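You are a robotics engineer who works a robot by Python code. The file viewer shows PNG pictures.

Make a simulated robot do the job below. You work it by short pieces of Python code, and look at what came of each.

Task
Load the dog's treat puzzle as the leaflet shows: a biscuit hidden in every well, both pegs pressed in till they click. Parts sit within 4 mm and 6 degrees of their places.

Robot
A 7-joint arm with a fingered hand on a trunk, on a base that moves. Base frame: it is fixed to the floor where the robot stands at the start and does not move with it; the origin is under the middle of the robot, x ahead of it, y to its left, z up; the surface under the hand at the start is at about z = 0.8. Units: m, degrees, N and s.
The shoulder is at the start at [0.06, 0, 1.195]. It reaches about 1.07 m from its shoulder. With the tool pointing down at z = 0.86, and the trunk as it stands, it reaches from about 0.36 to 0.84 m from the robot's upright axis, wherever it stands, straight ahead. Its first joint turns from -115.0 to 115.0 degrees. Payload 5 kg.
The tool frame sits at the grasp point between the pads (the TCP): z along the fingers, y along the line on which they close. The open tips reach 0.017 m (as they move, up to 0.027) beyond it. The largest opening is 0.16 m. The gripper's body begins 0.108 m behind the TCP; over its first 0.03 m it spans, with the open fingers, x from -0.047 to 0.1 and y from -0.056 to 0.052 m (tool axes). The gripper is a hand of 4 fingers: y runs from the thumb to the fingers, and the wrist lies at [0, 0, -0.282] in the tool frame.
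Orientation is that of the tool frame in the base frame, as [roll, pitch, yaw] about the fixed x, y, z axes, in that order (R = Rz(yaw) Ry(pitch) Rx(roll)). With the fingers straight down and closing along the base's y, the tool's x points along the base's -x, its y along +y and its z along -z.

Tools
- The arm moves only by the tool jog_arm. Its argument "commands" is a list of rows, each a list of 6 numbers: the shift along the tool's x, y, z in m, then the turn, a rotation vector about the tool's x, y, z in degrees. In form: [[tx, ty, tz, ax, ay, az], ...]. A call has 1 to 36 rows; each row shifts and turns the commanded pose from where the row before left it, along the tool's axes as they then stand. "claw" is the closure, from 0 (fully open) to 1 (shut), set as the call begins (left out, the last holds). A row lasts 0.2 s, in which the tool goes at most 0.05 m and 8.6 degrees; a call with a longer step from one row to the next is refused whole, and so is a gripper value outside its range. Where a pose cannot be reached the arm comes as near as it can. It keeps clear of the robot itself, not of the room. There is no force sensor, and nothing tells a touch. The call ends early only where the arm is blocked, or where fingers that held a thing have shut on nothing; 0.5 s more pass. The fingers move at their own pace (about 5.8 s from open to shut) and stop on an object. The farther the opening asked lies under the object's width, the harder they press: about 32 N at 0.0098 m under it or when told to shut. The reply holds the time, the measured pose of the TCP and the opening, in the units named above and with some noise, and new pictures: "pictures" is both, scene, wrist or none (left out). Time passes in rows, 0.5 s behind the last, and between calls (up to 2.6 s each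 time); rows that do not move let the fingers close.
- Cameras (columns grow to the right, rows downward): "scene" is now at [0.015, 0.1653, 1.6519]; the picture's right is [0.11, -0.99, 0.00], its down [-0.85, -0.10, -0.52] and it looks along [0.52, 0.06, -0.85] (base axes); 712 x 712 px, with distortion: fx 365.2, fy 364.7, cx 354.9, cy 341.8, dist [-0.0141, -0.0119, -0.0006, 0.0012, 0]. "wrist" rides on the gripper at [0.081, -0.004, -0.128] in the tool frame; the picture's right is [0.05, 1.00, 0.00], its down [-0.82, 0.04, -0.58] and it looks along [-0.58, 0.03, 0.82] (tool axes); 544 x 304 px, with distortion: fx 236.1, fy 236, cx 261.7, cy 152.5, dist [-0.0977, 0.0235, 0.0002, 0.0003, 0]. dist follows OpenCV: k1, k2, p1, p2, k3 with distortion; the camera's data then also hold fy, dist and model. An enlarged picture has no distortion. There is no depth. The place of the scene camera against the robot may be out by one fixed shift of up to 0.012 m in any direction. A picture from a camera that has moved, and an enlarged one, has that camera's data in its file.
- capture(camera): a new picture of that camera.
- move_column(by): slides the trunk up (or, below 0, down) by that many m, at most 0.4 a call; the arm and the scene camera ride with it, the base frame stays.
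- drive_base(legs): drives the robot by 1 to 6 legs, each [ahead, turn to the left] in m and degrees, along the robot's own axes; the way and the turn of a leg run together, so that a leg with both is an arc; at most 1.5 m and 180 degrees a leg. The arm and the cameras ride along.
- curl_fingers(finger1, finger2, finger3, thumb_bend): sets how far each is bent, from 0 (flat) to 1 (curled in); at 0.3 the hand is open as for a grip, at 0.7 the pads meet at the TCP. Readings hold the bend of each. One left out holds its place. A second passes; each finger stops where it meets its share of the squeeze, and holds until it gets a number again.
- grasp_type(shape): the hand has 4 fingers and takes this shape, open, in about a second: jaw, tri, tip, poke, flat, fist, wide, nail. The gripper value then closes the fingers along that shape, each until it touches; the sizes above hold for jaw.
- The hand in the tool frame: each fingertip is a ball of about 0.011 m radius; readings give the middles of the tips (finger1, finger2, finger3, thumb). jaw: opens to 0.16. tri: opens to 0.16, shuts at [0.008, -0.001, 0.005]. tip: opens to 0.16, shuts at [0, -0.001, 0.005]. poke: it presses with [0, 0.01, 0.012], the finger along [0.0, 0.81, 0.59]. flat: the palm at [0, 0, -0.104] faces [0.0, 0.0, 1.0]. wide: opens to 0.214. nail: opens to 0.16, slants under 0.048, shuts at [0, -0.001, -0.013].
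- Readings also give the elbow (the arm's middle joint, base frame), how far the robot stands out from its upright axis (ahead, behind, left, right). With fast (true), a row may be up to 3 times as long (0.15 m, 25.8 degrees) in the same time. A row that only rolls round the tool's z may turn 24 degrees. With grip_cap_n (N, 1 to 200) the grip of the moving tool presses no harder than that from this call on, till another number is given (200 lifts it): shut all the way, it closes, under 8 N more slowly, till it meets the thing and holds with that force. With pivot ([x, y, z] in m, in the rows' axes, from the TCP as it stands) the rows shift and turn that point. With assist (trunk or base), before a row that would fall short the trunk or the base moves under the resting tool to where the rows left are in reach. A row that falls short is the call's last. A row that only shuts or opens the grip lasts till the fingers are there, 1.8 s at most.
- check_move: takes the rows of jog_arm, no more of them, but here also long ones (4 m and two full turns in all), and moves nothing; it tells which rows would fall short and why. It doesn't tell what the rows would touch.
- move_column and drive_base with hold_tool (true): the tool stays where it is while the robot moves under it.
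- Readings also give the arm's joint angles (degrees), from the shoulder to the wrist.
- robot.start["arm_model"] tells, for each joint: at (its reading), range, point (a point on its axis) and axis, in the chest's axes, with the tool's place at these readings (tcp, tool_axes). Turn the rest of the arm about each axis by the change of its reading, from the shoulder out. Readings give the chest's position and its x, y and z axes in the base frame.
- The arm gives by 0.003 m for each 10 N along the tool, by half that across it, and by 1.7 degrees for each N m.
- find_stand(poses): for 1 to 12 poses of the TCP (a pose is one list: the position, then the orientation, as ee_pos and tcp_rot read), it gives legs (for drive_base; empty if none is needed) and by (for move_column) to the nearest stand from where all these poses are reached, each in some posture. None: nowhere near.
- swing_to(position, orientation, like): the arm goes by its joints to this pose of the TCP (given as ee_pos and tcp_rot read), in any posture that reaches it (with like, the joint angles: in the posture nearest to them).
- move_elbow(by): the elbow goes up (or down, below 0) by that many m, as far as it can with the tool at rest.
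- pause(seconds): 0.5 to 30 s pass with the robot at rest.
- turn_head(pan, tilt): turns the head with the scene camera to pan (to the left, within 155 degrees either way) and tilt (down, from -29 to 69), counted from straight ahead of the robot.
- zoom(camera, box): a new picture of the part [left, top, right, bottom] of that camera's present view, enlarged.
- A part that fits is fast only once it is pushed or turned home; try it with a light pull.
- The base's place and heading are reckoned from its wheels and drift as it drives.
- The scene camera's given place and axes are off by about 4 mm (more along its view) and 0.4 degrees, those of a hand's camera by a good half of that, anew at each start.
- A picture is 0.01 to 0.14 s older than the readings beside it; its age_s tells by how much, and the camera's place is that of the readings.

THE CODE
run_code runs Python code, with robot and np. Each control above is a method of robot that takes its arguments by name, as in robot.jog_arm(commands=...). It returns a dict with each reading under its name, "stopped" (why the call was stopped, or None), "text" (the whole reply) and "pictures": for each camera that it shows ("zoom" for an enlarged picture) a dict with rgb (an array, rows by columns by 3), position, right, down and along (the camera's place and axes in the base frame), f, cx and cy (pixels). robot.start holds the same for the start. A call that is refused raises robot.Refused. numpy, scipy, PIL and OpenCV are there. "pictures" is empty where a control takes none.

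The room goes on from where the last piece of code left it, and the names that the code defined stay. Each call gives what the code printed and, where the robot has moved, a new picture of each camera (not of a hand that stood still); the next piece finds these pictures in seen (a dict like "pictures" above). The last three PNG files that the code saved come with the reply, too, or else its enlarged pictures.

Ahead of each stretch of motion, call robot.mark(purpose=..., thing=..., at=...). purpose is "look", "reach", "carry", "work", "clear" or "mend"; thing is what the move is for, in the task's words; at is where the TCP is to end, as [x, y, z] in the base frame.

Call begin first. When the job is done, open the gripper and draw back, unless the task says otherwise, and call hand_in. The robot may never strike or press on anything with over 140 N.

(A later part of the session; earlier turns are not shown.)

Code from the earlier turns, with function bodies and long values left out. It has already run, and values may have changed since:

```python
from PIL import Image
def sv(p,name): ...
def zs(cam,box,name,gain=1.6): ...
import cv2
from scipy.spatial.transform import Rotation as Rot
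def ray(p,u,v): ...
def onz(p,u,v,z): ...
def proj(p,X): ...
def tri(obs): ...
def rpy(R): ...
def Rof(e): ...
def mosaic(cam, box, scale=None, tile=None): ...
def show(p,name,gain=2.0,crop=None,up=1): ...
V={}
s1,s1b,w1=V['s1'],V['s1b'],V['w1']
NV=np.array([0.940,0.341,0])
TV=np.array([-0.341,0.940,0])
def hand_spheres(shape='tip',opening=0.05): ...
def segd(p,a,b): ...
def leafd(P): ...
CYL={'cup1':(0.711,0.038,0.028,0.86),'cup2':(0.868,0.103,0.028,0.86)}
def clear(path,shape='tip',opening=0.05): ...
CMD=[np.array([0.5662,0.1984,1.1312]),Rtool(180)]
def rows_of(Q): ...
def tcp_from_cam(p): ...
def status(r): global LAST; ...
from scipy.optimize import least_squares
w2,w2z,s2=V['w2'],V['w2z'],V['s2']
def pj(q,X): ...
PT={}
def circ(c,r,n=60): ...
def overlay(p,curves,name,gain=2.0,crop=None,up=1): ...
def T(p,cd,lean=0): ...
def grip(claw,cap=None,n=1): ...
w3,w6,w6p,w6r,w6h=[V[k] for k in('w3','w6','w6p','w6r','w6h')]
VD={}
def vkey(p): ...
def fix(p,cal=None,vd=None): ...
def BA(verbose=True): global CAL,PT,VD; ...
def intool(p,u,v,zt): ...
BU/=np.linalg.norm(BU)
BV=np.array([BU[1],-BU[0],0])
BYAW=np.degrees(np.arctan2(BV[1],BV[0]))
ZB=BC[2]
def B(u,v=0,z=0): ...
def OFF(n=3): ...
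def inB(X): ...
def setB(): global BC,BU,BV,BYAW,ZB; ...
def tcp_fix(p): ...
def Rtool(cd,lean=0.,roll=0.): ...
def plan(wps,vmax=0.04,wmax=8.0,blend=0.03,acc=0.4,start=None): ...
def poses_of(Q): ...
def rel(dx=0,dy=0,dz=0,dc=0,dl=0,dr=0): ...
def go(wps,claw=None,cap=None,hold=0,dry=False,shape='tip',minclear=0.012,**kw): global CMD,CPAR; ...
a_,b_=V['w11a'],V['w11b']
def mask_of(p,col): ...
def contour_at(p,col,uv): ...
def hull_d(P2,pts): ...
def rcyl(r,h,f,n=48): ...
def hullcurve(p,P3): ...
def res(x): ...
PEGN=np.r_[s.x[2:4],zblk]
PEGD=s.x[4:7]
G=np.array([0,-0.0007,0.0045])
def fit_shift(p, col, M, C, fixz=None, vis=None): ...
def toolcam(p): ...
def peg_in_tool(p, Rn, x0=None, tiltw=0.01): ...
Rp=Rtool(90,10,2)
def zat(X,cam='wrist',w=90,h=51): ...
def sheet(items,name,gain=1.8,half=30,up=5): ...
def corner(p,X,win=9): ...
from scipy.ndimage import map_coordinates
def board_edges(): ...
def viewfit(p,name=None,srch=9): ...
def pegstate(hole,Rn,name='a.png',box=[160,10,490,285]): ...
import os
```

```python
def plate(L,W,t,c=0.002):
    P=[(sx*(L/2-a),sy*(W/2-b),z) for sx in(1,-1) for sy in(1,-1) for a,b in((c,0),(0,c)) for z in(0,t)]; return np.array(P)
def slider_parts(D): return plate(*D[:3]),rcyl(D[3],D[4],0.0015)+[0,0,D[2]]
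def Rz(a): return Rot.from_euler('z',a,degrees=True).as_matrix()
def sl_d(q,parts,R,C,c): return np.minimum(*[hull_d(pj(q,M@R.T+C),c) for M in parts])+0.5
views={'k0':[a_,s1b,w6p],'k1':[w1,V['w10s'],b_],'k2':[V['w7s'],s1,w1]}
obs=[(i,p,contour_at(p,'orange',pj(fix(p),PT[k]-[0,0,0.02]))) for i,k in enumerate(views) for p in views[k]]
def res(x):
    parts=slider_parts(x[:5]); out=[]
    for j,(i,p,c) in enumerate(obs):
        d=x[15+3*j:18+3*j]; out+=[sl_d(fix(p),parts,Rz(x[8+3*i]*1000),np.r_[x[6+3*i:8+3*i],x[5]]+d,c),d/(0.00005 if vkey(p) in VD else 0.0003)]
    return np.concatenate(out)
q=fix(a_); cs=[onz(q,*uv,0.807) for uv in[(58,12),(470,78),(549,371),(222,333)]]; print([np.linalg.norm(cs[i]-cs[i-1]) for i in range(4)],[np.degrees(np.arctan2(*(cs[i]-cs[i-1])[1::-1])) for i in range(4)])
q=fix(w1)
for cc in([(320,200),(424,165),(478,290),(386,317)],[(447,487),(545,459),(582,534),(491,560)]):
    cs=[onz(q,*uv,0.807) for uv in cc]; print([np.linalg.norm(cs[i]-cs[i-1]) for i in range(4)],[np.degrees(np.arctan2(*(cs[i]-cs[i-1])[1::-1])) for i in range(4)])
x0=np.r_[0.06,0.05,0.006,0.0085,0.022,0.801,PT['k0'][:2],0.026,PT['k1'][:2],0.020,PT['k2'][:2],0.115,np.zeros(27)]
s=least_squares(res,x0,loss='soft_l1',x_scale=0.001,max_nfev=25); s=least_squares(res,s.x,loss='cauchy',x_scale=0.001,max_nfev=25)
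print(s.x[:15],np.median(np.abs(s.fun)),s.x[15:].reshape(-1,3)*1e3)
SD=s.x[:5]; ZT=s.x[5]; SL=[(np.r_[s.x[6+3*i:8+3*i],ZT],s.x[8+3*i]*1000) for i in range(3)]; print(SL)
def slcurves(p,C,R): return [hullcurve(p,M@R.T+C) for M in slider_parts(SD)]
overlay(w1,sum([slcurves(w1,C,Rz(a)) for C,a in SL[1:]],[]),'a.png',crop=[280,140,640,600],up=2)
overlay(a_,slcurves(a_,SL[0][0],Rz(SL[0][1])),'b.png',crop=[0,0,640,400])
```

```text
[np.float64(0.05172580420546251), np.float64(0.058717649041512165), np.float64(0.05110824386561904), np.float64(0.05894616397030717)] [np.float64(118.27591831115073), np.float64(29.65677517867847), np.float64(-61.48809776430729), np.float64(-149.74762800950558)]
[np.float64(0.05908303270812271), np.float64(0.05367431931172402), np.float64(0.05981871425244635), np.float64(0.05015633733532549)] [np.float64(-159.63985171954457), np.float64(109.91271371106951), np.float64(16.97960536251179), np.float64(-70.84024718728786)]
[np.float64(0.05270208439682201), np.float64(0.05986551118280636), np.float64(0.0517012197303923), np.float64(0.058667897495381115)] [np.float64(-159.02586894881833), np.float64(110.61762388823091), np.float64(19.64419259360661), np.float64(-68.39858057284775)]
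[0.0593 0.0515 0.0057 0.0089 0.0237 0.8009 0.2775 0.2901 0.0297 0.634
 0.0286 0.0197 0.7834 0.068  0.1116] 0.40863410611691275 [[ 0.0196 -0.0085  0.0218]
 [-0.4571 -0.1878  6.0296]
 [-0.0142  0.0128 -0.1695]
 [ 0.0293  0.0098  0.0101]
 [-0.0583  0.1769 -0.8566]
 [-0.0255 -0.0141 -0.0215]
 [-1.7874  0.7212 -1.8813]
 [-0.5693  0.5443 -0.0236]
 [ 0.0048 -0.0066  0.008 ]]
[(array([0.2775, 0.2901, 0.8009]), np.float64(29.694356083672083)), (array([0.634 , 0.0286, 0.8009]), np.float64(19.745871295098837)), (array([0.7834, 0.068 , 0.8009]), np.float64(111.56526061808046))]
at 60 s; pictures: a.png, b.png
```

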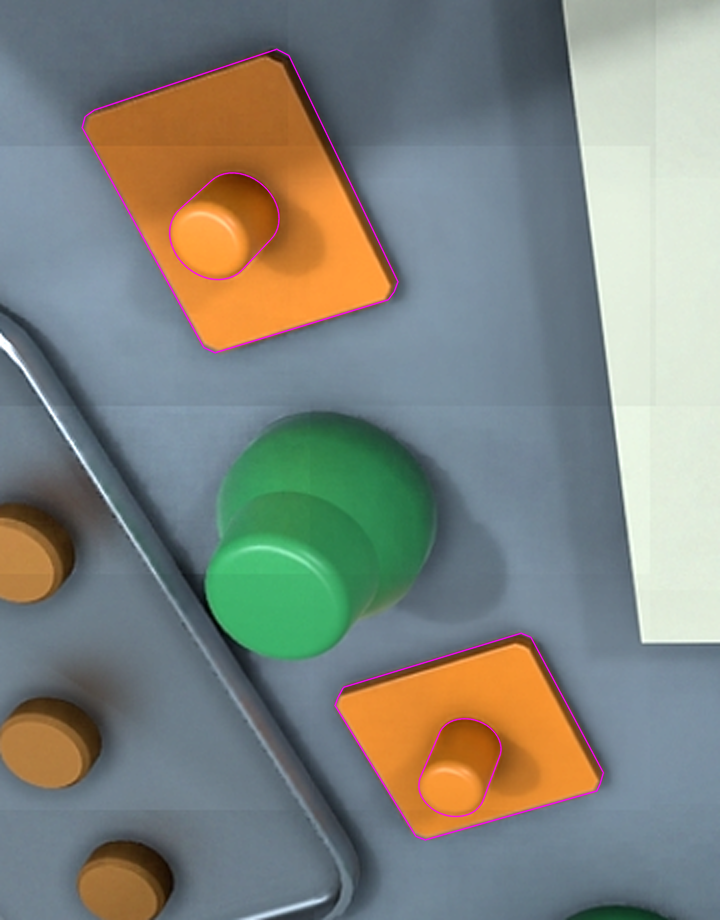

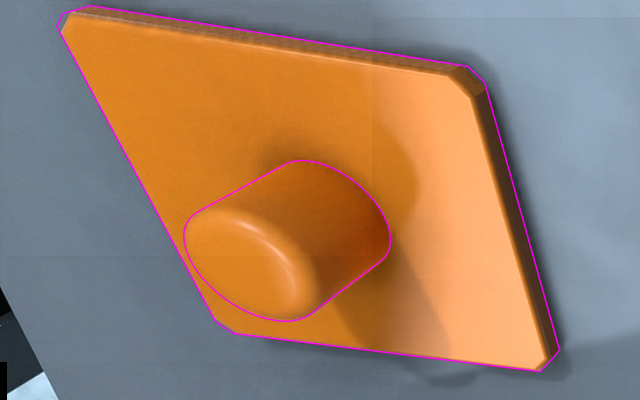

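```python
def toolx(p,u,v,x):
    o,d=ray(toolcam(p),u,v); return o+d*(x-o[0])/d[0]
print('thumb hub',toolx(w3,86,246,0.014),toolx(w3,208,246,0.014),'finger hub',toolx(w3,868,269,0.012),toolx(w3,773,269,0.012))
print('thumb hub2',toolx(w2,385,585,0.015),toolx(w2,512,585,0.015),'f hub2',toolx(w2,1296,635,0.013))
print('idle hubs',toolx(w2,1592,396,0.042),toolx(w2,1588,503,0.043))
def hand_spheres(shape='tip',opening=0.036):
    S=[]
    for x in(-0.025,0.025):
        for y in(-0.032,0.032):
            for z in(-0.125,-0.15,-0.17): S.append((x,y,z,0.027))
    for z in np.arange(-0.2,-0.33,-0.02): S.append((0,0,z,0.05))
    S+= [(0.085,0,-0.135,0.022),(0.06,0,-0.14,0.015)]
    h=opening/2
    def chain(x,pts):
        for a,b in zip(pts[:-1],pts[1:]):
            for t in(0,0.5,1): y,z,r_=np.array(a)*(1-t)+np.array(b)*t; S.append((x,y,z,r_))
    chain(0,[(-0.04,-0.108,0.018),(-0.045-0.5*h,-0.058,0.019),(-0.034-0.8*h,-0.018,0.018),(-h-0.013,0.004,0.013)])
    F=[(0.036,-0.108,0.016),(0.045+0.5*h,-0.052,0.017),(0.032+0.8*h,-0.014,0.016),(h+0.011,0.006,0.011)]
    chain(0,F)
    for x in(-0.03,0.03):
        if shape=='tip':
            chain(x,[(0.036,-0.108,0.016),(0.082,-0.074,0.017),(0.11,-0.04,0.016),(0.124,-0.014,0.011)]); chain(x,[(0.097,-0.025,0.016),(0.096,0.005,0.011)]); S.append((x,0.11,-0.002,0.011))
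        else: chain(x,F)
    return np.array(S)
BOX={'block':(np.array([0.3848,0.3425]),-2.1,0.05,0.022,0.8187),'board':(B(0,0.042)[:2],BYAW,0.088,0.1653,ZB)}
CYL['pegN']=(PEGN[0],PEGN[1],0.0102,0.844); CYL['pegL']=(*PT['hL'][:2],0.0102,ZB+0.0253)
CYL['cup1']=(0.711,0.040,0.026,0.856); CYL['cup2']=(0.867,0.107,0.026,0.856)
IGN=set()
def clear(path,shape='tip',opening=0.036):
    S=hand_spheres(shape,opening); out={}
    for p,R in path:
        P=p+S[:,:3]@R.T
        ds={'leaf':leafd(P),'wall':0.92-P@NV,'blue':np.hypot(np.maximum(0,P@TV+0.50),np.maximum(0,P[:,2]-0.9))}
        for k,(x,y,rr,top) in CYL.items(): ds[k]=np.hypot(np.maximum(0,np.hypot(P[:,0]-x,P[:,1]-y)-rr),np.maximum(0,P[:,2]-top))
        for k,(c,a,hx,hy,top) in BOX.items():
            L=np.abs((P[:,:2]-c)@Rz(a)[:2,:2])-[hx,hy]; ds[k]=np.linalg.norm(np.maximum(0,np.c_[L,P[:,2]-top]),axis=1)
        for k,d in ds.items():
            if k not in IGN: out[k]=min(out.get(k,9),round(float((d-S[:,3]).min()),3))
    return {k:v for k,v in out.items() if v<0.05 or k=='leaf'}
def tcp_for(point,R): return np.asarray(point)-R@G
for cd in(160,165,170,175,180,185):
    for ln in(0,8,14):
        R=Rtool(cd,ln,0); print(cd,ln,clear([(tcp_for(SL[0][0]+[0,0,0.024+dz],R),R) for dz in(0,0.02,0.04)]))
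```

```text
thumb hub [ 0.014  -0.04   -0.0198] [ 0.014  -0.0273 -0.0187] finger hub [ 0.012   0.0463 -0.0139] [ 0.012   0.0352 -0.0149]
thumb hub2 [ 0.015  -0.0659 -0.0539] [ 0.015  -0.0493 -0.0529] f hub2 [ 0.013   0.0609 -0.0545]
idle hubs [ 0.042   0.1044 -0.0324] [ 0.043   0.0765 -0.0637]
160 0 {'leaf': 0.018, 'pegN': 0.01, 'block': -0.004}
160 8 {'leaf': 0.02, 'pegN': 0.011, 'block': -0.0}
160 14 {'leaf': 0.02, 'pegN': 0.012, 'block': 0.003}
165 0 {'leaf': 0.015, 'pegN': 0.017, 'block': 0.001}
165 8 {'leaf': 0.017, 'pegN': 0.02, 'block': 0.003}
165 14 {'leaf': 0.018, 'pegN': 0.021, 'block': 0.006}
170 0 {'leaf': 0.012, 'pegN': 0.025, 'block': 0.008}
170 8 {'leaf': 0.014, 'pegN': 0.028, 'block': 0.01}
170 14 {'leaf': 0.015, 'pegN': 0.029, 'block': 0.012}
175 0 {'leaf': 0.009, 'pegN': 0.033, 'block': 0.016}
175 8 {'leaf': 0.011, 'pegN': 0.036, 'block': 0.017}
175 14 {'leaf': 0.011, 'pegN': 0.037, 'block': 0.019}
180 0 {'leaf': 0.006, 'pegN': 0.041, 'block': 0.024}
180 8 {'leaf': 0.008, 'pegN': 0.044, 'block': 0.025}
180 14 {'leaf': 0.008, 'pegN': 0.045, 'block': 0.027}
185 0 {'leaf': 0.002, 'pegN': 0.049, 'block': 0.033}
185 8 {'leaf': 0.005, 'block': 0.033}
185 14 {'leaf': 0.006, 'block': 0.035}
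at 60 s; pictures: none, as the robot has not moved
```

```python
robot.mark(purpose='clear',thing='peg',at=[float(v) for v in CMD[0]+[0,0,0.04]])
r=grip(0.80,cap=200)
IGN={'pegL','board'}
Rg=Rtool(172,8,0); o=np.array([-0.001,0.0005,-0.002]); g=tcp_for(SL[0][0]+[0,0,0.024],Rg)-o; print(g)
WP=[rel(dz=0.045),(0.44,0.40,0.90,135,9,1),(0.32,0.345,0.895,168,8,0),(g[0],g[1],0.88,172,8,0),(g[0],g[1],0.86,172,8,0)]
go(WP,dry=True,blend=0.02)
```

```text
t 61.6 stop None cmd [0.5909 0.3856 0.8487] [90.0, 10.0, 2.0] | ee-cmd mm [-0.7  0.6 -1.1] cam-cmd [-0.7  1.2 -2.3] rot [ 0.22 -0.15  0.13]
   open 0.031 tips [[0.03, 0.1136, -0.0053], [0.0002, 0.0251, 0.0063], [-0.0302, 0.1207, -0.0119], [0.0003, -0.0274, 0.0043]] q [-66.1, 55.3, -28.6, 90.2, 6.7, 53.9, 17.3] elbow [0.3171, 0.3019, 1.3882] chest z 1.1946
[0.278  0.2904 0.8314]
15 rows; clear {'leaf': 0.022, 'pegN': 0.034, 'block': 0.034}
every row is in reach
fingertips at the last pose, as now bent (base frame): [[0.263, 0.406, 0.859], [0.281, 0.316, 0.853], [0.322, 0.406, 0.875], [0.274, 0.262, 0.855]]
at 62 s; pictures: scene, wrist
```

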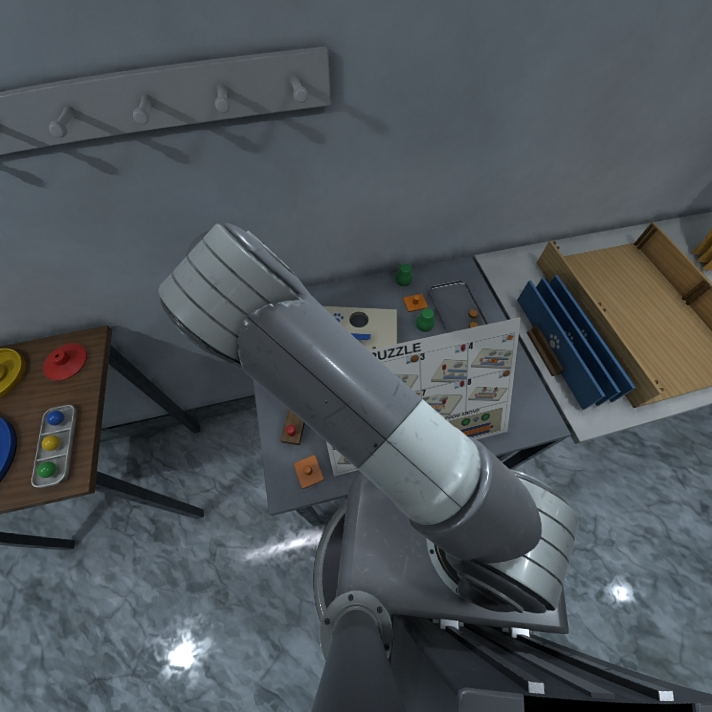

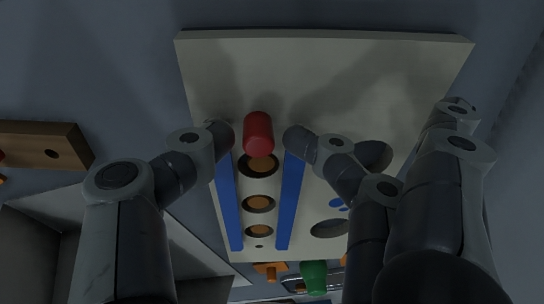

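```python
robot.mark(purpose='reach',thing='slider',at=[float(v) for v in g])
r=go(WP,blend=0.02,acc=0.3)
def fit_slider(p,C,yaw,name='a.png',free_tilt=False,zs=0.0007,R0=None):
    q=fix(p); c=contour_at(p,'orange',pj(q,C+[0,0,0.02])); parts=slider_parts(SD); H,W=p['rgb'].shape[:2]
    c=c[(c[:,0]>25)&(c[:,1]>25)&(c[:,0]<W-25)&(c[:,1]<H-25)]
    def pose(x): return Rot.from_rotvec([x[4],x[5],0]).as_matrix()@Rz(yaw+np.degrees(x[3])),C+x[:3]
    f=lambda x: np.r_[sl_d(q,parts,*pose(x),c),x[2]/zs,x[4:6]/(0.05 if free_tilt else 1e-4)]
    s=least_squares(f,np.zeros(6),loss='cauchy',f_scale=6,x_scale=[1e-3]*3+[0.02]*3); s=least_squares(f,s.x,loss='cauchy',x_scale=[1e-3]*3+[0.02]*3)
    R,C2=pose(s.x); print('slider',C2,'yaw',round(yaw+np.degrees(s.x[3]),2),'tilt',np.round(np.degrees(s.x[4:]),2),'inl',round(float(np.mean(np.abs(s.fun)<1.5)),2))
    if name: overlay(p,slcurves(p,C2,R),name,1.6)
    return C2,yaw+np.degrees(s.x[3]),R
z=mosaic('wrist',[170,30,350,170],scale=4)
C,yw,_=fit_slider(z,*SL[0]); pp,R=tcp_fix(z); d=C+[0,0,0.024]-(pp+R@G); print(d)
```

```text
16 rows; clear {'leaf': 0.022, 'pegN': 0.034, 'block': 0.034}
t 65.3 stop None cmd [0.278  0.2904 0.86  ] [172.0, 8.0, 0.0] | ee-cmd mm [-1.2 -0.2 -2. ] cam-cmd [-1.1  0.2 -1.4] rot [ 0.03  0.04 -0.  ]
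   open 0.0318 tips [[0.0299, 0.1253, -0.015], [0.0009, 0.027, 0.0063], [-0.0303, 0.1247, -0.0148], [0.0003, -0.0274, 0.0043]] q [-90.3, 28.0, -15.6, 145.0, -7.0, 8.2, -2.6] elbow [0.171, 0.2188, 1.5189] chest z 1.1948
slider [0.2775 0.291  0.8014] yaw 29.62 tilt [-0.  0.] inl 0.93
[ 0.0001  0.0012 -0.0288]
at 65 s; pictures: scene, wrist, a.png
```

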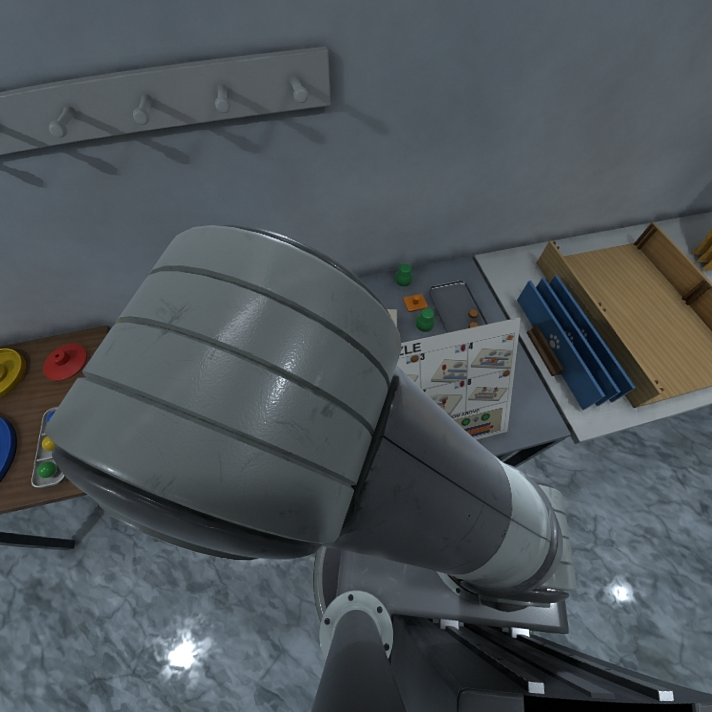

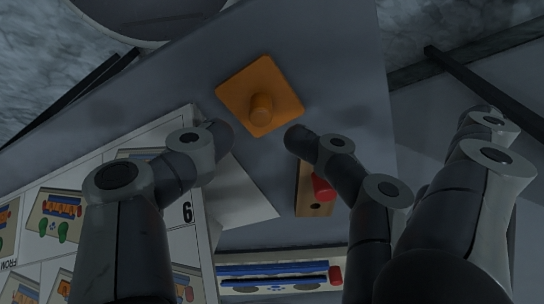

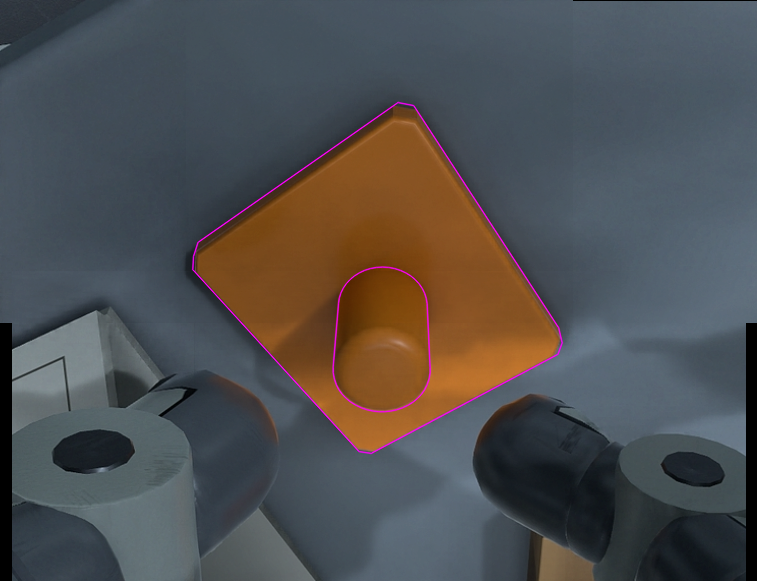

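```python
r=go([rel(*d)],vmax=0.015,minclear=0.008,hold=1)
z=mosaic('wrist',[170,40,350,180],scale=4)
C,yw,_=fit_slider(z,*SL[0]); pp,R=tcp_fix(z); d=C+[0,0,0.024]-(pp+R@G); print(d,R.T@d)
```

```text
4 rows; clear {'leaf': 0.012, 'pegN': 0.031, 'block': 0.013}
t 66.4 stop None cmd [0.2781 0.2916 0.8312] [172.0, 8.0, 0.0] | ee-cmd mm [-1.7  0.9 -1.1] cam-cmd [-1.   0.4 -2.7] rot [-0.02  0.03  0.03]
   open 0.0318 tips [[0.0299, 0.1253, -0.015], [0.0009, 0.027, 0.0063], [-0.0303, 0.1247, -0.0148], [0.0003, -0.0274, 0.0043]] q [-88.9, 33.7, -13.9, 143.7, -5.2, 3.1, -1.0] elbow [0.174, 0.2503, 1.4949] chest z 1.1948
slider [0.2779 0.2909 0.7998] yaw 29.62 tilt [-0.  0.] inl 0.66
[ 0.0004 -0.0002 -0.0003] [-0.0003 -0.0002  0.0003]
at 66 s; pictures: scene, wrist, a.png
```

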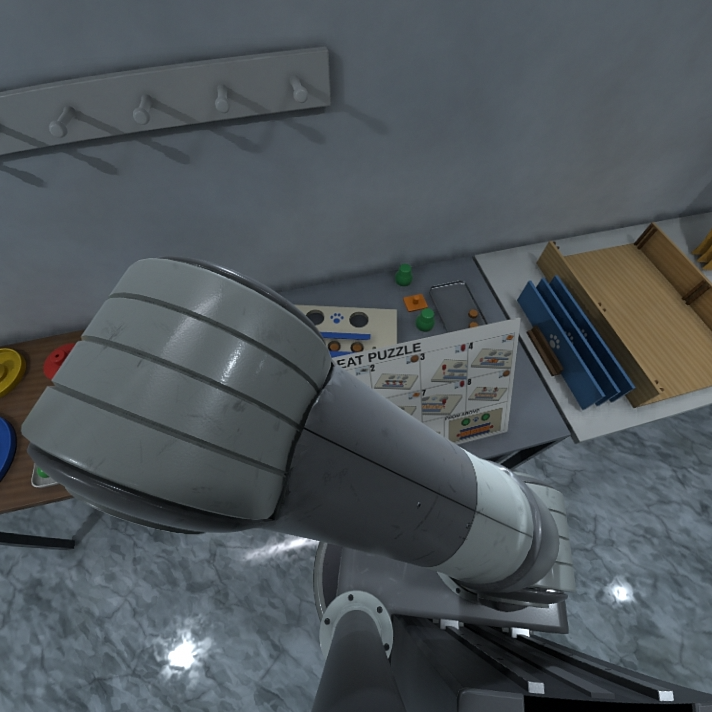

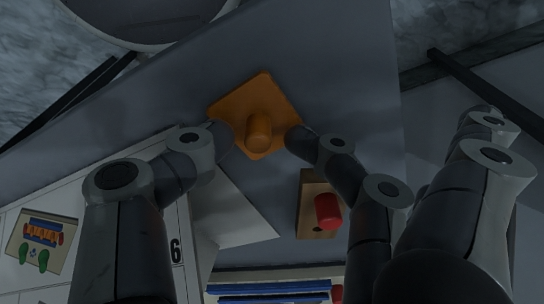

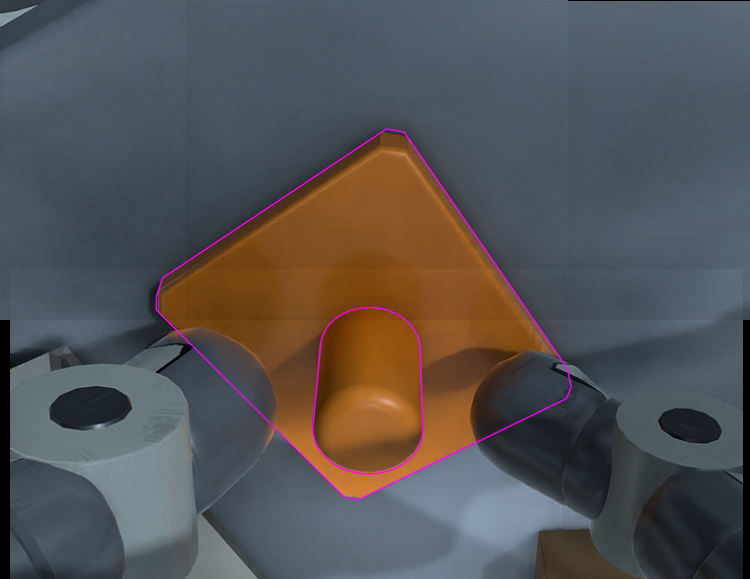

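```python
r=grip(1,cap=20)
z=mosaic('wrist',[170,40,350,180],scale=4)
C,yw,Rs=fit_slider(z,*SL[0],free_tilt=True); pp,R=tcp_fix(z); SC=R.T@(C-pp); SR=R.T@Rs; print(SC)
cd=172+BYAW-yw-180; Ri=Rtool(cd,8,0); o=np.array([-0.001,0.0005,-0.0018])
g=B(-0.129,0,0.006)-Ri@SC-o; print(cd,g)
IGN={'board'}
WP=[rel(0.003,0.008,0.025),(0.30,0.34,0.90,168,8,0),(0.44,0.42,0.91,135,8,0),(0.59,0.37,0.91,95,8,0),(0.62,0.22,0.90,cd+3,8,0),(g[0],g[1],0.885,cd,8,0),(*g,cd,8,0)]
go(WP,dry=True,blend=0.02,acc=0.3)
Q=plan(WP,blend=0.02,acc=0.3)
for p,R in poses_of(Q): print(p+R@SC,inB(p+R@SC))
```

```text
t 67.9 stop None cmd [0.2781 0.2916 0.8312] [172.0, 8.0, 0.0] | ee-cmd mm [-1.7  0.9 -0.9] cam-cmd [-1.1  0.2 -2.4] rot [0.02 0.05 0.02]
   open 0.014 tips [[0.0298, 0.1094, -0.0018], [0.0004, 0.0173, 0.0061], [-0.0301, 0.1127, -0.0068], [0.0004, -0.018, 0.0025]] q [-88.9, 33.7, -13.8, 143.8, -5.2, 3.1, -1.0] elbow [0.174, 0.2503, 1.4949] chest z 1.1948
slider [0.2781 0.2911 0.8005] yaw 30.29 tilt [-2.08 -0.03] inl 0.56
[ 0.0028 -0.0005  0.0283]
-34.742889607679416 [0.6059 0.1486 0.8608]
33 rows; clear {'leaf': -0.016, 'pegN': 0.033, 'pegL': 0.043, 'block': 0.022}
every row is in reach
fingertips at the last pose, as now bent (base frame): [[0.568, 0.042, 0.857], [0.595, 0.135, 0.853], [0.517, 0.072, 0.869], [0.615, 0.164, 0.856]]
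[0.2806 0.2945 0.8139] [  35.  -314.1  -10.7]
[0.2851 0.3051 0.834 ] [  45.3 -308.9    9.5]
[0.2956 0.3275 0.8589] [  67.1 -297.    34.3]
[0.3208 0.3505 0.873 ] [  88.4 -270.4   48.4]
[0.3538 0.3693 0.8754] [ 105.2 -236.4   50.8]
[0.3868 0.3881 0.8778] [ 121.9 -202.3   53.2]
[0.4197 0.4069 0.8801] [ 138.6 -168.3   55.6]
[0.4512 0.4149 0.8816] [ 144.7 -136.4   57. ]
[0.4803 0.4054 0.8816] [ 133.3 -107.9   57. ]
[0.5094 0.3956 0.8816] [121.8 -79.5  57. ]
[0.5384 0.3859 0.8816] [110.3 -51.1  57. ]
[0.5675 0.3762 0.8816] [ 98.8 -22.6  57. ]
[0.5893 0.3666 0.8815] [87.9 -1.5 56.9]
[0.5917 0.3574 0.8809] [78.6  0.3 56.3]
[0.5934 0.3483 0.8802] [69.4  1.4 55.7]
[0.5951 0.3392 0.8796] [60.2  2.6 55. ]
[0.5968 0.3301 0.879 ] [51.   3.8 54.4]
[0.5986 0.321  0.8784] [41.8  4.9 53.8]
[0.6003 0.3119 0.8778] [32.6  6.1 53.2]
[0.6021 0.3028 0.8772] [23.5  7.4 52.6]
[0.604  0.2938 0.8765] [14.3  8.6 52. ]
[0.6058 0.2847 0.8759] [ 5.2  9.9 51.4]
[0.6077 0.2757 0.8753] [-4.  11.2 50.7]
[0.6095 0.2666 0.8747] [-13.2  12.5  50.1]
[0.6114 0.2575 0.8741] [-22.3  13.9  49.5]
[0.6134 0.2485 0.8735] [-31.5  15.2  48.9]
[0.6153 0.2394 0.8729] [-40.7  16.6  48.3]
[0.6173 0.2303 0.8722] [-49.9  18.   47.7]
[0.618  0.2154 0.8704] [-64.8  17.8  45.8]
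[0.6115 0.1817 0.8633] [-98.1   9.2  38.8]
[0.6066 0.1569 0.8563] [-122.5    2.8   31.8]
[0.6052 0.1499 0.8411] [-129.4    1.    16.6]
[0.6052 0.1497 0.8324] [-129.6    1.     7.8]
at 68 s; pictures: scene, wrist, a.png
```

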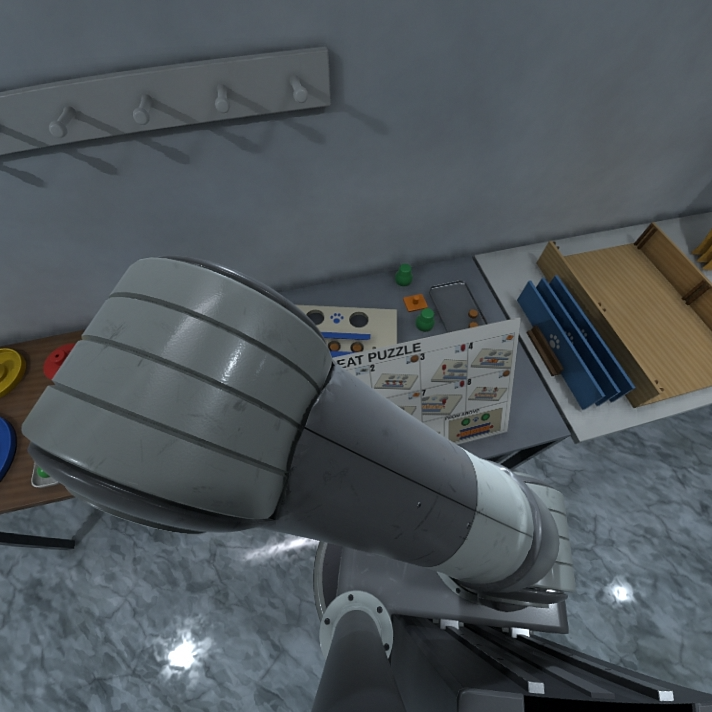

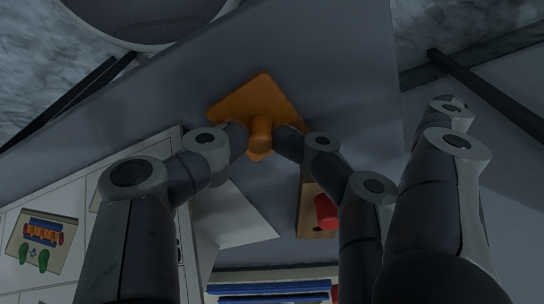

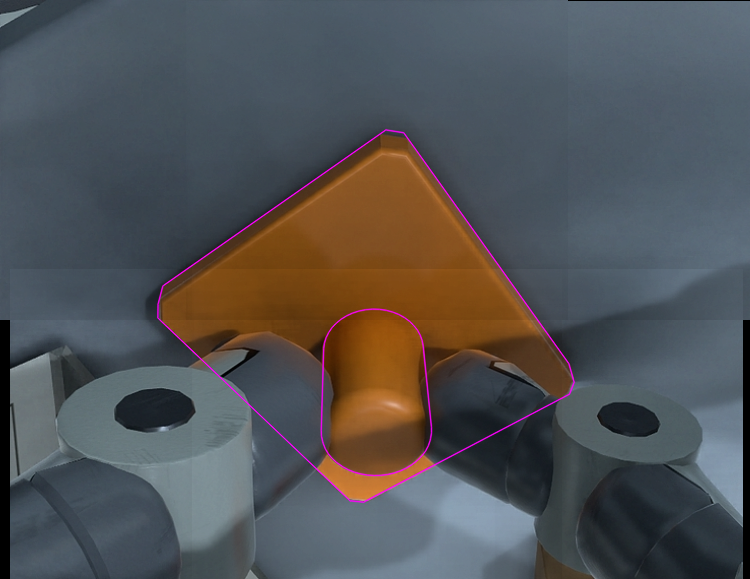

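```python
def pars(R,guess):
    s=least_squares(lambda x:Rot.from_matrix(Rtool(*x).T@R).as_rotvec(),guess); return tuple(s.x)
Ri=Rz(BYAW-90)@SR.T; pr=pars(Ri,[55,8,0]); g=B(-0.129,0,0.006)-Ri@SC-o; print(pr,g)
WP=[rel(0.001,0.004,0.03),(0.29,0.33,0.905,168,8,0),(0.44,0.42,0.91,130,8,0),(0.59,0.37,0.91,90,8,0),(0.615,0.22,0.90,pr[0]+4,pr[1],pr[2]),(g[0],g[1],0.885,*pr),(*g,*pr)]
robot.mark(purpose='carry',thing='slider',at=[float(v) for v in g])
r=go(WP,blend=0.02,acc=0.3,minclear=0.011)
def slider_state(Cg,box=[130,0,500,250]):
    m=mosaic('wrist',box,scale=4); viewfit(m,'b.png')
    z=mosaic('wrist',[170,40,350,190],scale=4)
    C,yw,Rs=fit_slider(z,Cg,BYAW-90,free_tilt=True,zs=0.002); pp,R=tcp_fix(z)
    Rb=np.stack([BU,BV,[0,0,1]],1)
    cs=[inB(C+Rs@[sx*SD[0]/2,sy*SD[1]/2,0]) for sx in(-1,1) for sy in(1,-1)]
    print('in board',inB(C),'yaw err',round(yw-BYAW+90,2),'bottom corners',cs,'in tool',R.T@(C-pp))
    return C,Rs,pp,R
C,Rs,pp,R=slider_state(CMD[0]+o+CMD[1]@SC)
```

```text
(np.float64(54.9969761988039), np.float64(7.625132947337966), np.float64(2.0874985581163417)) [0.6053 0.1508 0.8608]
21 rows; clear {'leaf': 0.017, 'cup1': 0.009, 'pegN': 0.033, 'pegL': 0.043, 'block': 0.021}
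Traceback (most recent call last):
  File "code53", line 7, in <module>
    r=go(WP,blend=0.02,acc=0.3,minclear=0.011)
  File "code32", line 33, in go
    assert min(c.values())>=minclear,c
           ^^^^^^^^^^^^^^^^^^^^^^^^^
AssertionError: {'leaf': 0.017, 'cup1': 0.009, 'pegN': 0.033, 'pegL': 0.043, 'block': 0.021}
at 68 s; pictures: none, as the robot has not moved
```

```python
for k in('cup1','cup2'):
    x,y=CYL[k][:2]; CYL[k]=(x,y,0.0175,0.856); CYL[k+'b']=(x,y,0.026,0.83)
r=go(WP,blend=0.02,acc=0.3,minclear=0.011)
def slider_state(Cg,box=[130,0,500,250]):
    m=mosaic('wrist',box,scale=4); viewfit(m,'b.png')
    z=mosaic('wrist',[170,40,350,190],scale=4)
    C,yw,Rs=fit_slider(z,Cg,BYAW-90,free_tilt=True,zs=0.002); pp,R=tcp_fix(z)
    cs=[inB(C+Rs@[sx*SD[0]/2,sy*SD[1]/2,0]) for sx in(-1,1) for sy in(1,-1)]
    print('in board',inB(C),'yaw err',round(yw-BYAW+90,2),'bottom corners',cs,'in tool',R.T@(C-pp))
    return C,Rs,pp,R
C,Rs,pp,R=slider_state(CMD[0]+o+CMD[1]@SC,box=[30,0,480,250])
```

```text
21 rows; clear {'leaf': 0.017, 'cup1': 0.016, 'pegN': 0.033, 'pegL': 0.043, 'cup1b': 0.032, 'block': 0.021}
t 72.6 stop None cmd [0.6053 0.1508 0.8608] [54.997, 7.625, 2.087] | ee-cmd mm [-1.6  1.  -2. ] cam-cmd [-2.1  0.1 -1.8] rot [-0.04  0.1   0.36]
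   open 0.014 tips [[0.0303, 0.108, -0.0016], [0.0004, 0.0173, 0.0061], [-0.0303, 0.0955, 0.0044], [0.0004, -0.018, 0.0025]] q [-51.1, 45.8, -34.9, 113.0, 20.5, 43.0, 20.2] elbow [0.3661, 0.2197, 1.4405] chest z 1.1957
viewfit n 42 med 0.1 mm [ 0.96 -0.12  0.44] deg [-0.02  0.02  0.04] tcp-cmd [-1.11 -0.12 -1.31]
slider [0.6039 0.1496 0.8309] yaw -86.26 tilt [-0.2   0.82] inl 0.49
in board [-129.6   -0.3    6.3] yaw err 0.2 bottom corners [array([-99.8,  25.4,   5.8]), array([-100. ,  -26.1,    6.6]), array([-159.2,   25.6,    6. ]), array([-159.4,  -25.9,    6.7])] in tool [ 0.0028 -0.0006  0.0285]
at 73 s; pictures: scene, wrist, a.png
```

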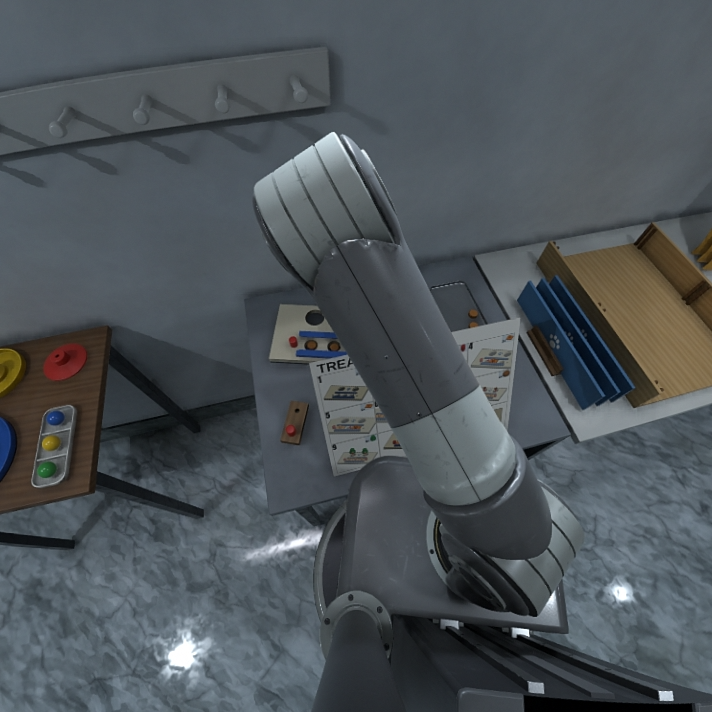

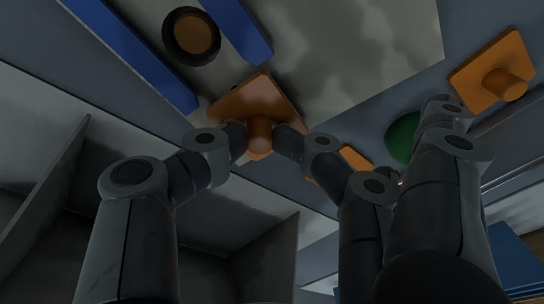

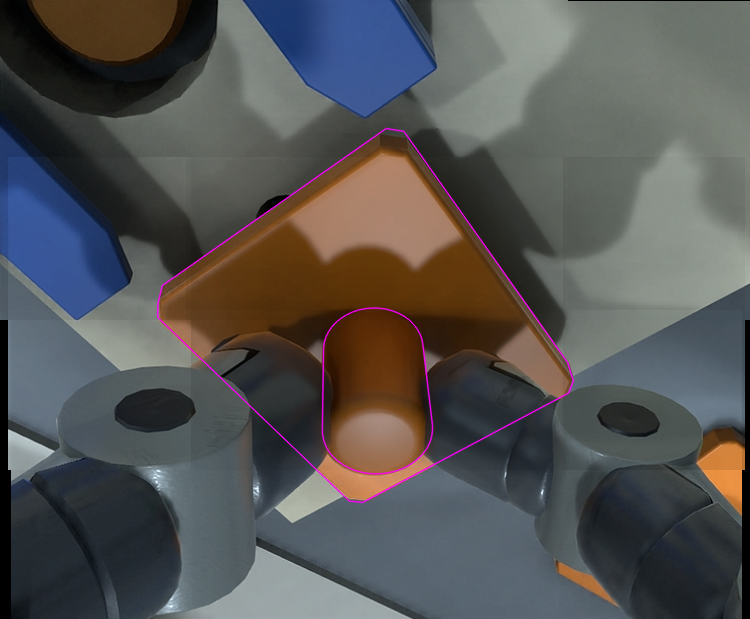

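```python
def relB(du=0,dv=0,dz=0,**k): d=du*BU+dv*BV; return rel(d[0],d[1],dz,**k)
robot.mark(purpose='work',thing='slider',at=[float(v) for v in relB(0.1906,0.0003,-0.0064)[:3]])
r=go([relB(0,0.0003,-0.0066),relB(0.027,0.0003,-0.0064)],vmax=0.005,blend=0.002)
C,Rs,pp,R=slider_state(CMD[0]+o+CMD[1]@SC,box=[30,0,480,250])
```

```text
9 rows; clear {'leaf': 0.052, 'cup1': 0.012, 'cup1b': 0.027}
t 74.7 stop None cmd [0.604  0.1778 0.8544] [54.997, 7.625, 2.087] | ee-cmd mm [-1.4  1.3 -1.3] cam-cmd [-1.1  0.   0.6] rot [-0.16  0.03 -0.17]
   open 0.014 tips [[0.0303, 0.108, -0.0016], [0.0004, 0.0173, 0.0061], [-0.0303, 0.0955, 0.0044], [0.0004, -0.018, 0.0025]] q [-53.4, 47.2, -34.5, 111.1, 20.6, 44.2, 23.3] elbow [0.3611, 0.2362, 1.4328] chest z 1.1957
viewfit n 66 med 0.3 mm [ 1.74 -3.22  0.56] deg [ 0.98  0.29 -0.04] tcp-cmd [ 0.04 -1.16 -0.02]
slider [0.6027 0.1728 0.8196] yaw -86.75 tilt [-6.14  0.21] inl 0.31
in board [-106.4   -0.1   -5. ] yaw err -0.29 bottom corners [array([-77. ,  25.7,  -8.4]), array([-76.7, -25.8,  -7.9]), array([-136. ,   25.5,   -2.1]), array([-135.7,  -26. ,   -1.6])] in tool [0.0004 0.0003 0.035 ]
at 75 s; pictures: scene, wrist, a.png
```

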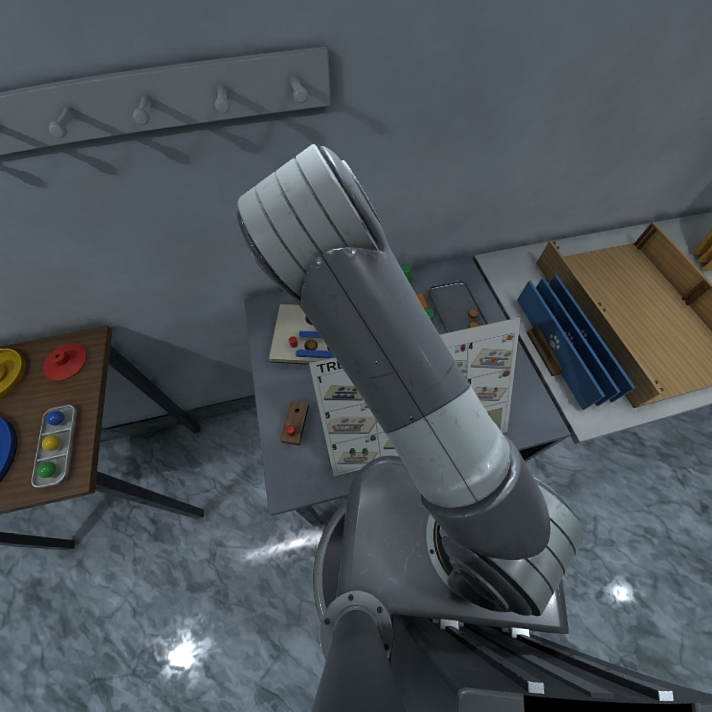

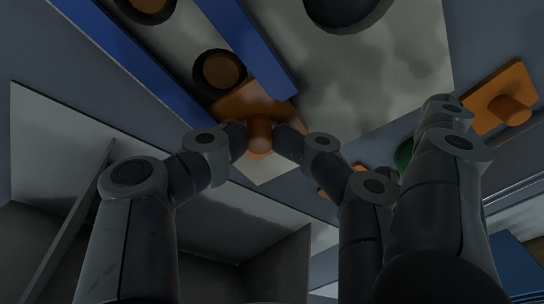

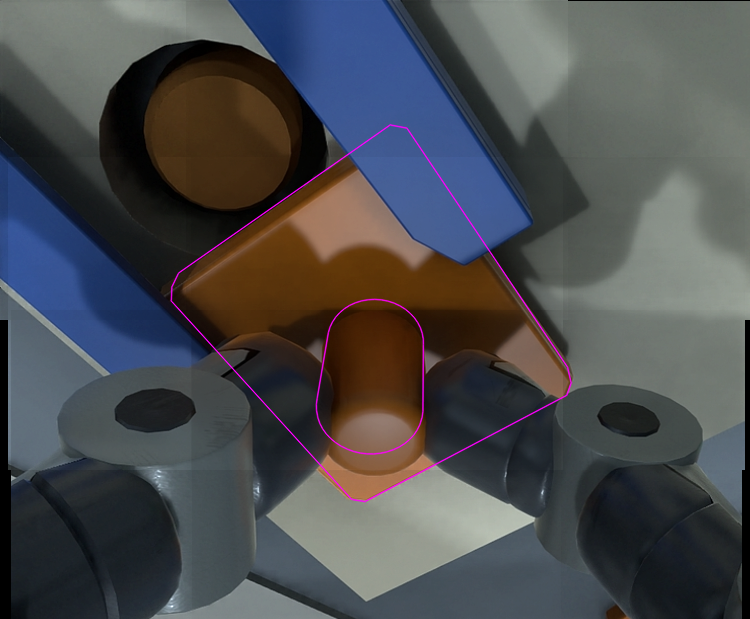

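```python
m=mosaic('wrist',[90,0,480,210],scale=3,tile=(180,100)); VD.pop(vkey(m),None)
pp,R=tcp_fix(m)
def board_curves(): return [[a,b] for a,b,k in board_edges()]+[circ(B(u),0.018) for u in(-0.061,0,0.061)]
def vis(p,cs):
    q=fix(p); out=[]
    for c in cs:
        c=np.array(c)
        if len(c)==2: c=np.linspace(c[0],c[1],40)
        c=c[(c-q['position'])@q['along']>0.04]
        if len(c)>1: out.append(c)
    return out
overlay(m,vis(m,board_curves())+slcurves(m,pp+R@SC,R@SR),'a.png',1.8)
```

```text
at 75 s; pictures: a.png
```

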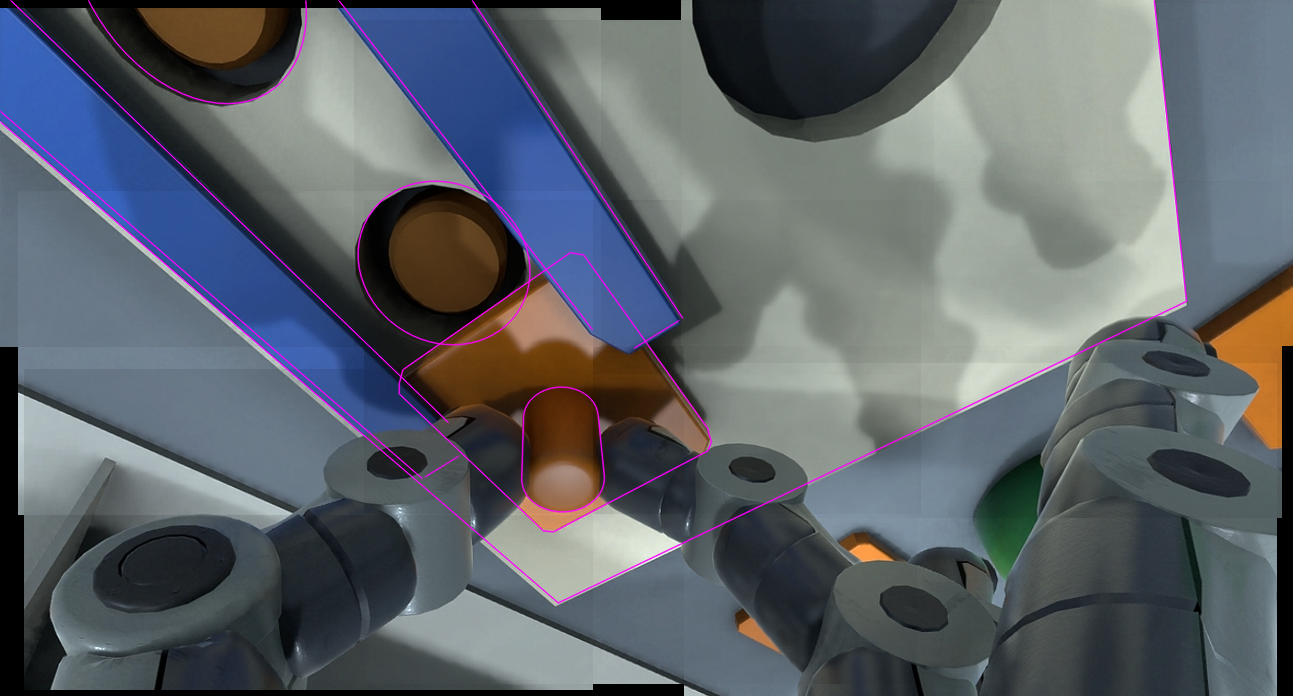

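```python
r=go([relB(0.163,0.0004,0.0002)],vmax=0.016,acc=0.3,minclear=0.005,hold=1)
m=mosaic('wrist',[90,0,480,250],scale=4); viewfit(m,'b.png')
pp,R=tcp_fix(m); print(inB(pp+R@SC))
overlay(m,vis(m,board_curves())+slcurves(m,pp+R@SC,R@SR),'a.png',1.8)
```

```text
14 rows; clear {'leaf': 0.06, 'cup1': 0.031, 'pegL': 0.011, 'cup1b': 0.041}
t 78.0 stop None cmd [0.5943 0.3405 0.8546] [54.997, 7.625, 2.087] | ee-cmd mm [-1.6  0.5 -1.3] cam-cmd [-1.8  0.2 -0.5] rot [-0.14  0.02 -0.08]
   open 0.0141 tips [[0.0303, 0.108, -0.0016], [0.0004, 0.0173, 0.0061], [-0.0303, 0.0955, 0.0044], [0.0004, -0.018, 0.0025]] q [-65.3, 54.5, -34.7, 94.7, 17.2, 57.0, 37.2] elbow [0.319, 0.2942, 1.3932] chest z 1.1952
viewfit n 84 med 0.18 mm [ 0.39  0.61 -0.48] deg [-0.01  0.02  0.08] tcp-cmd [-1.37  0.71 -0.98]
[61.2  0.3  0.6]
at 78 s; pictures: scene, wrist, b.png, a.png
```

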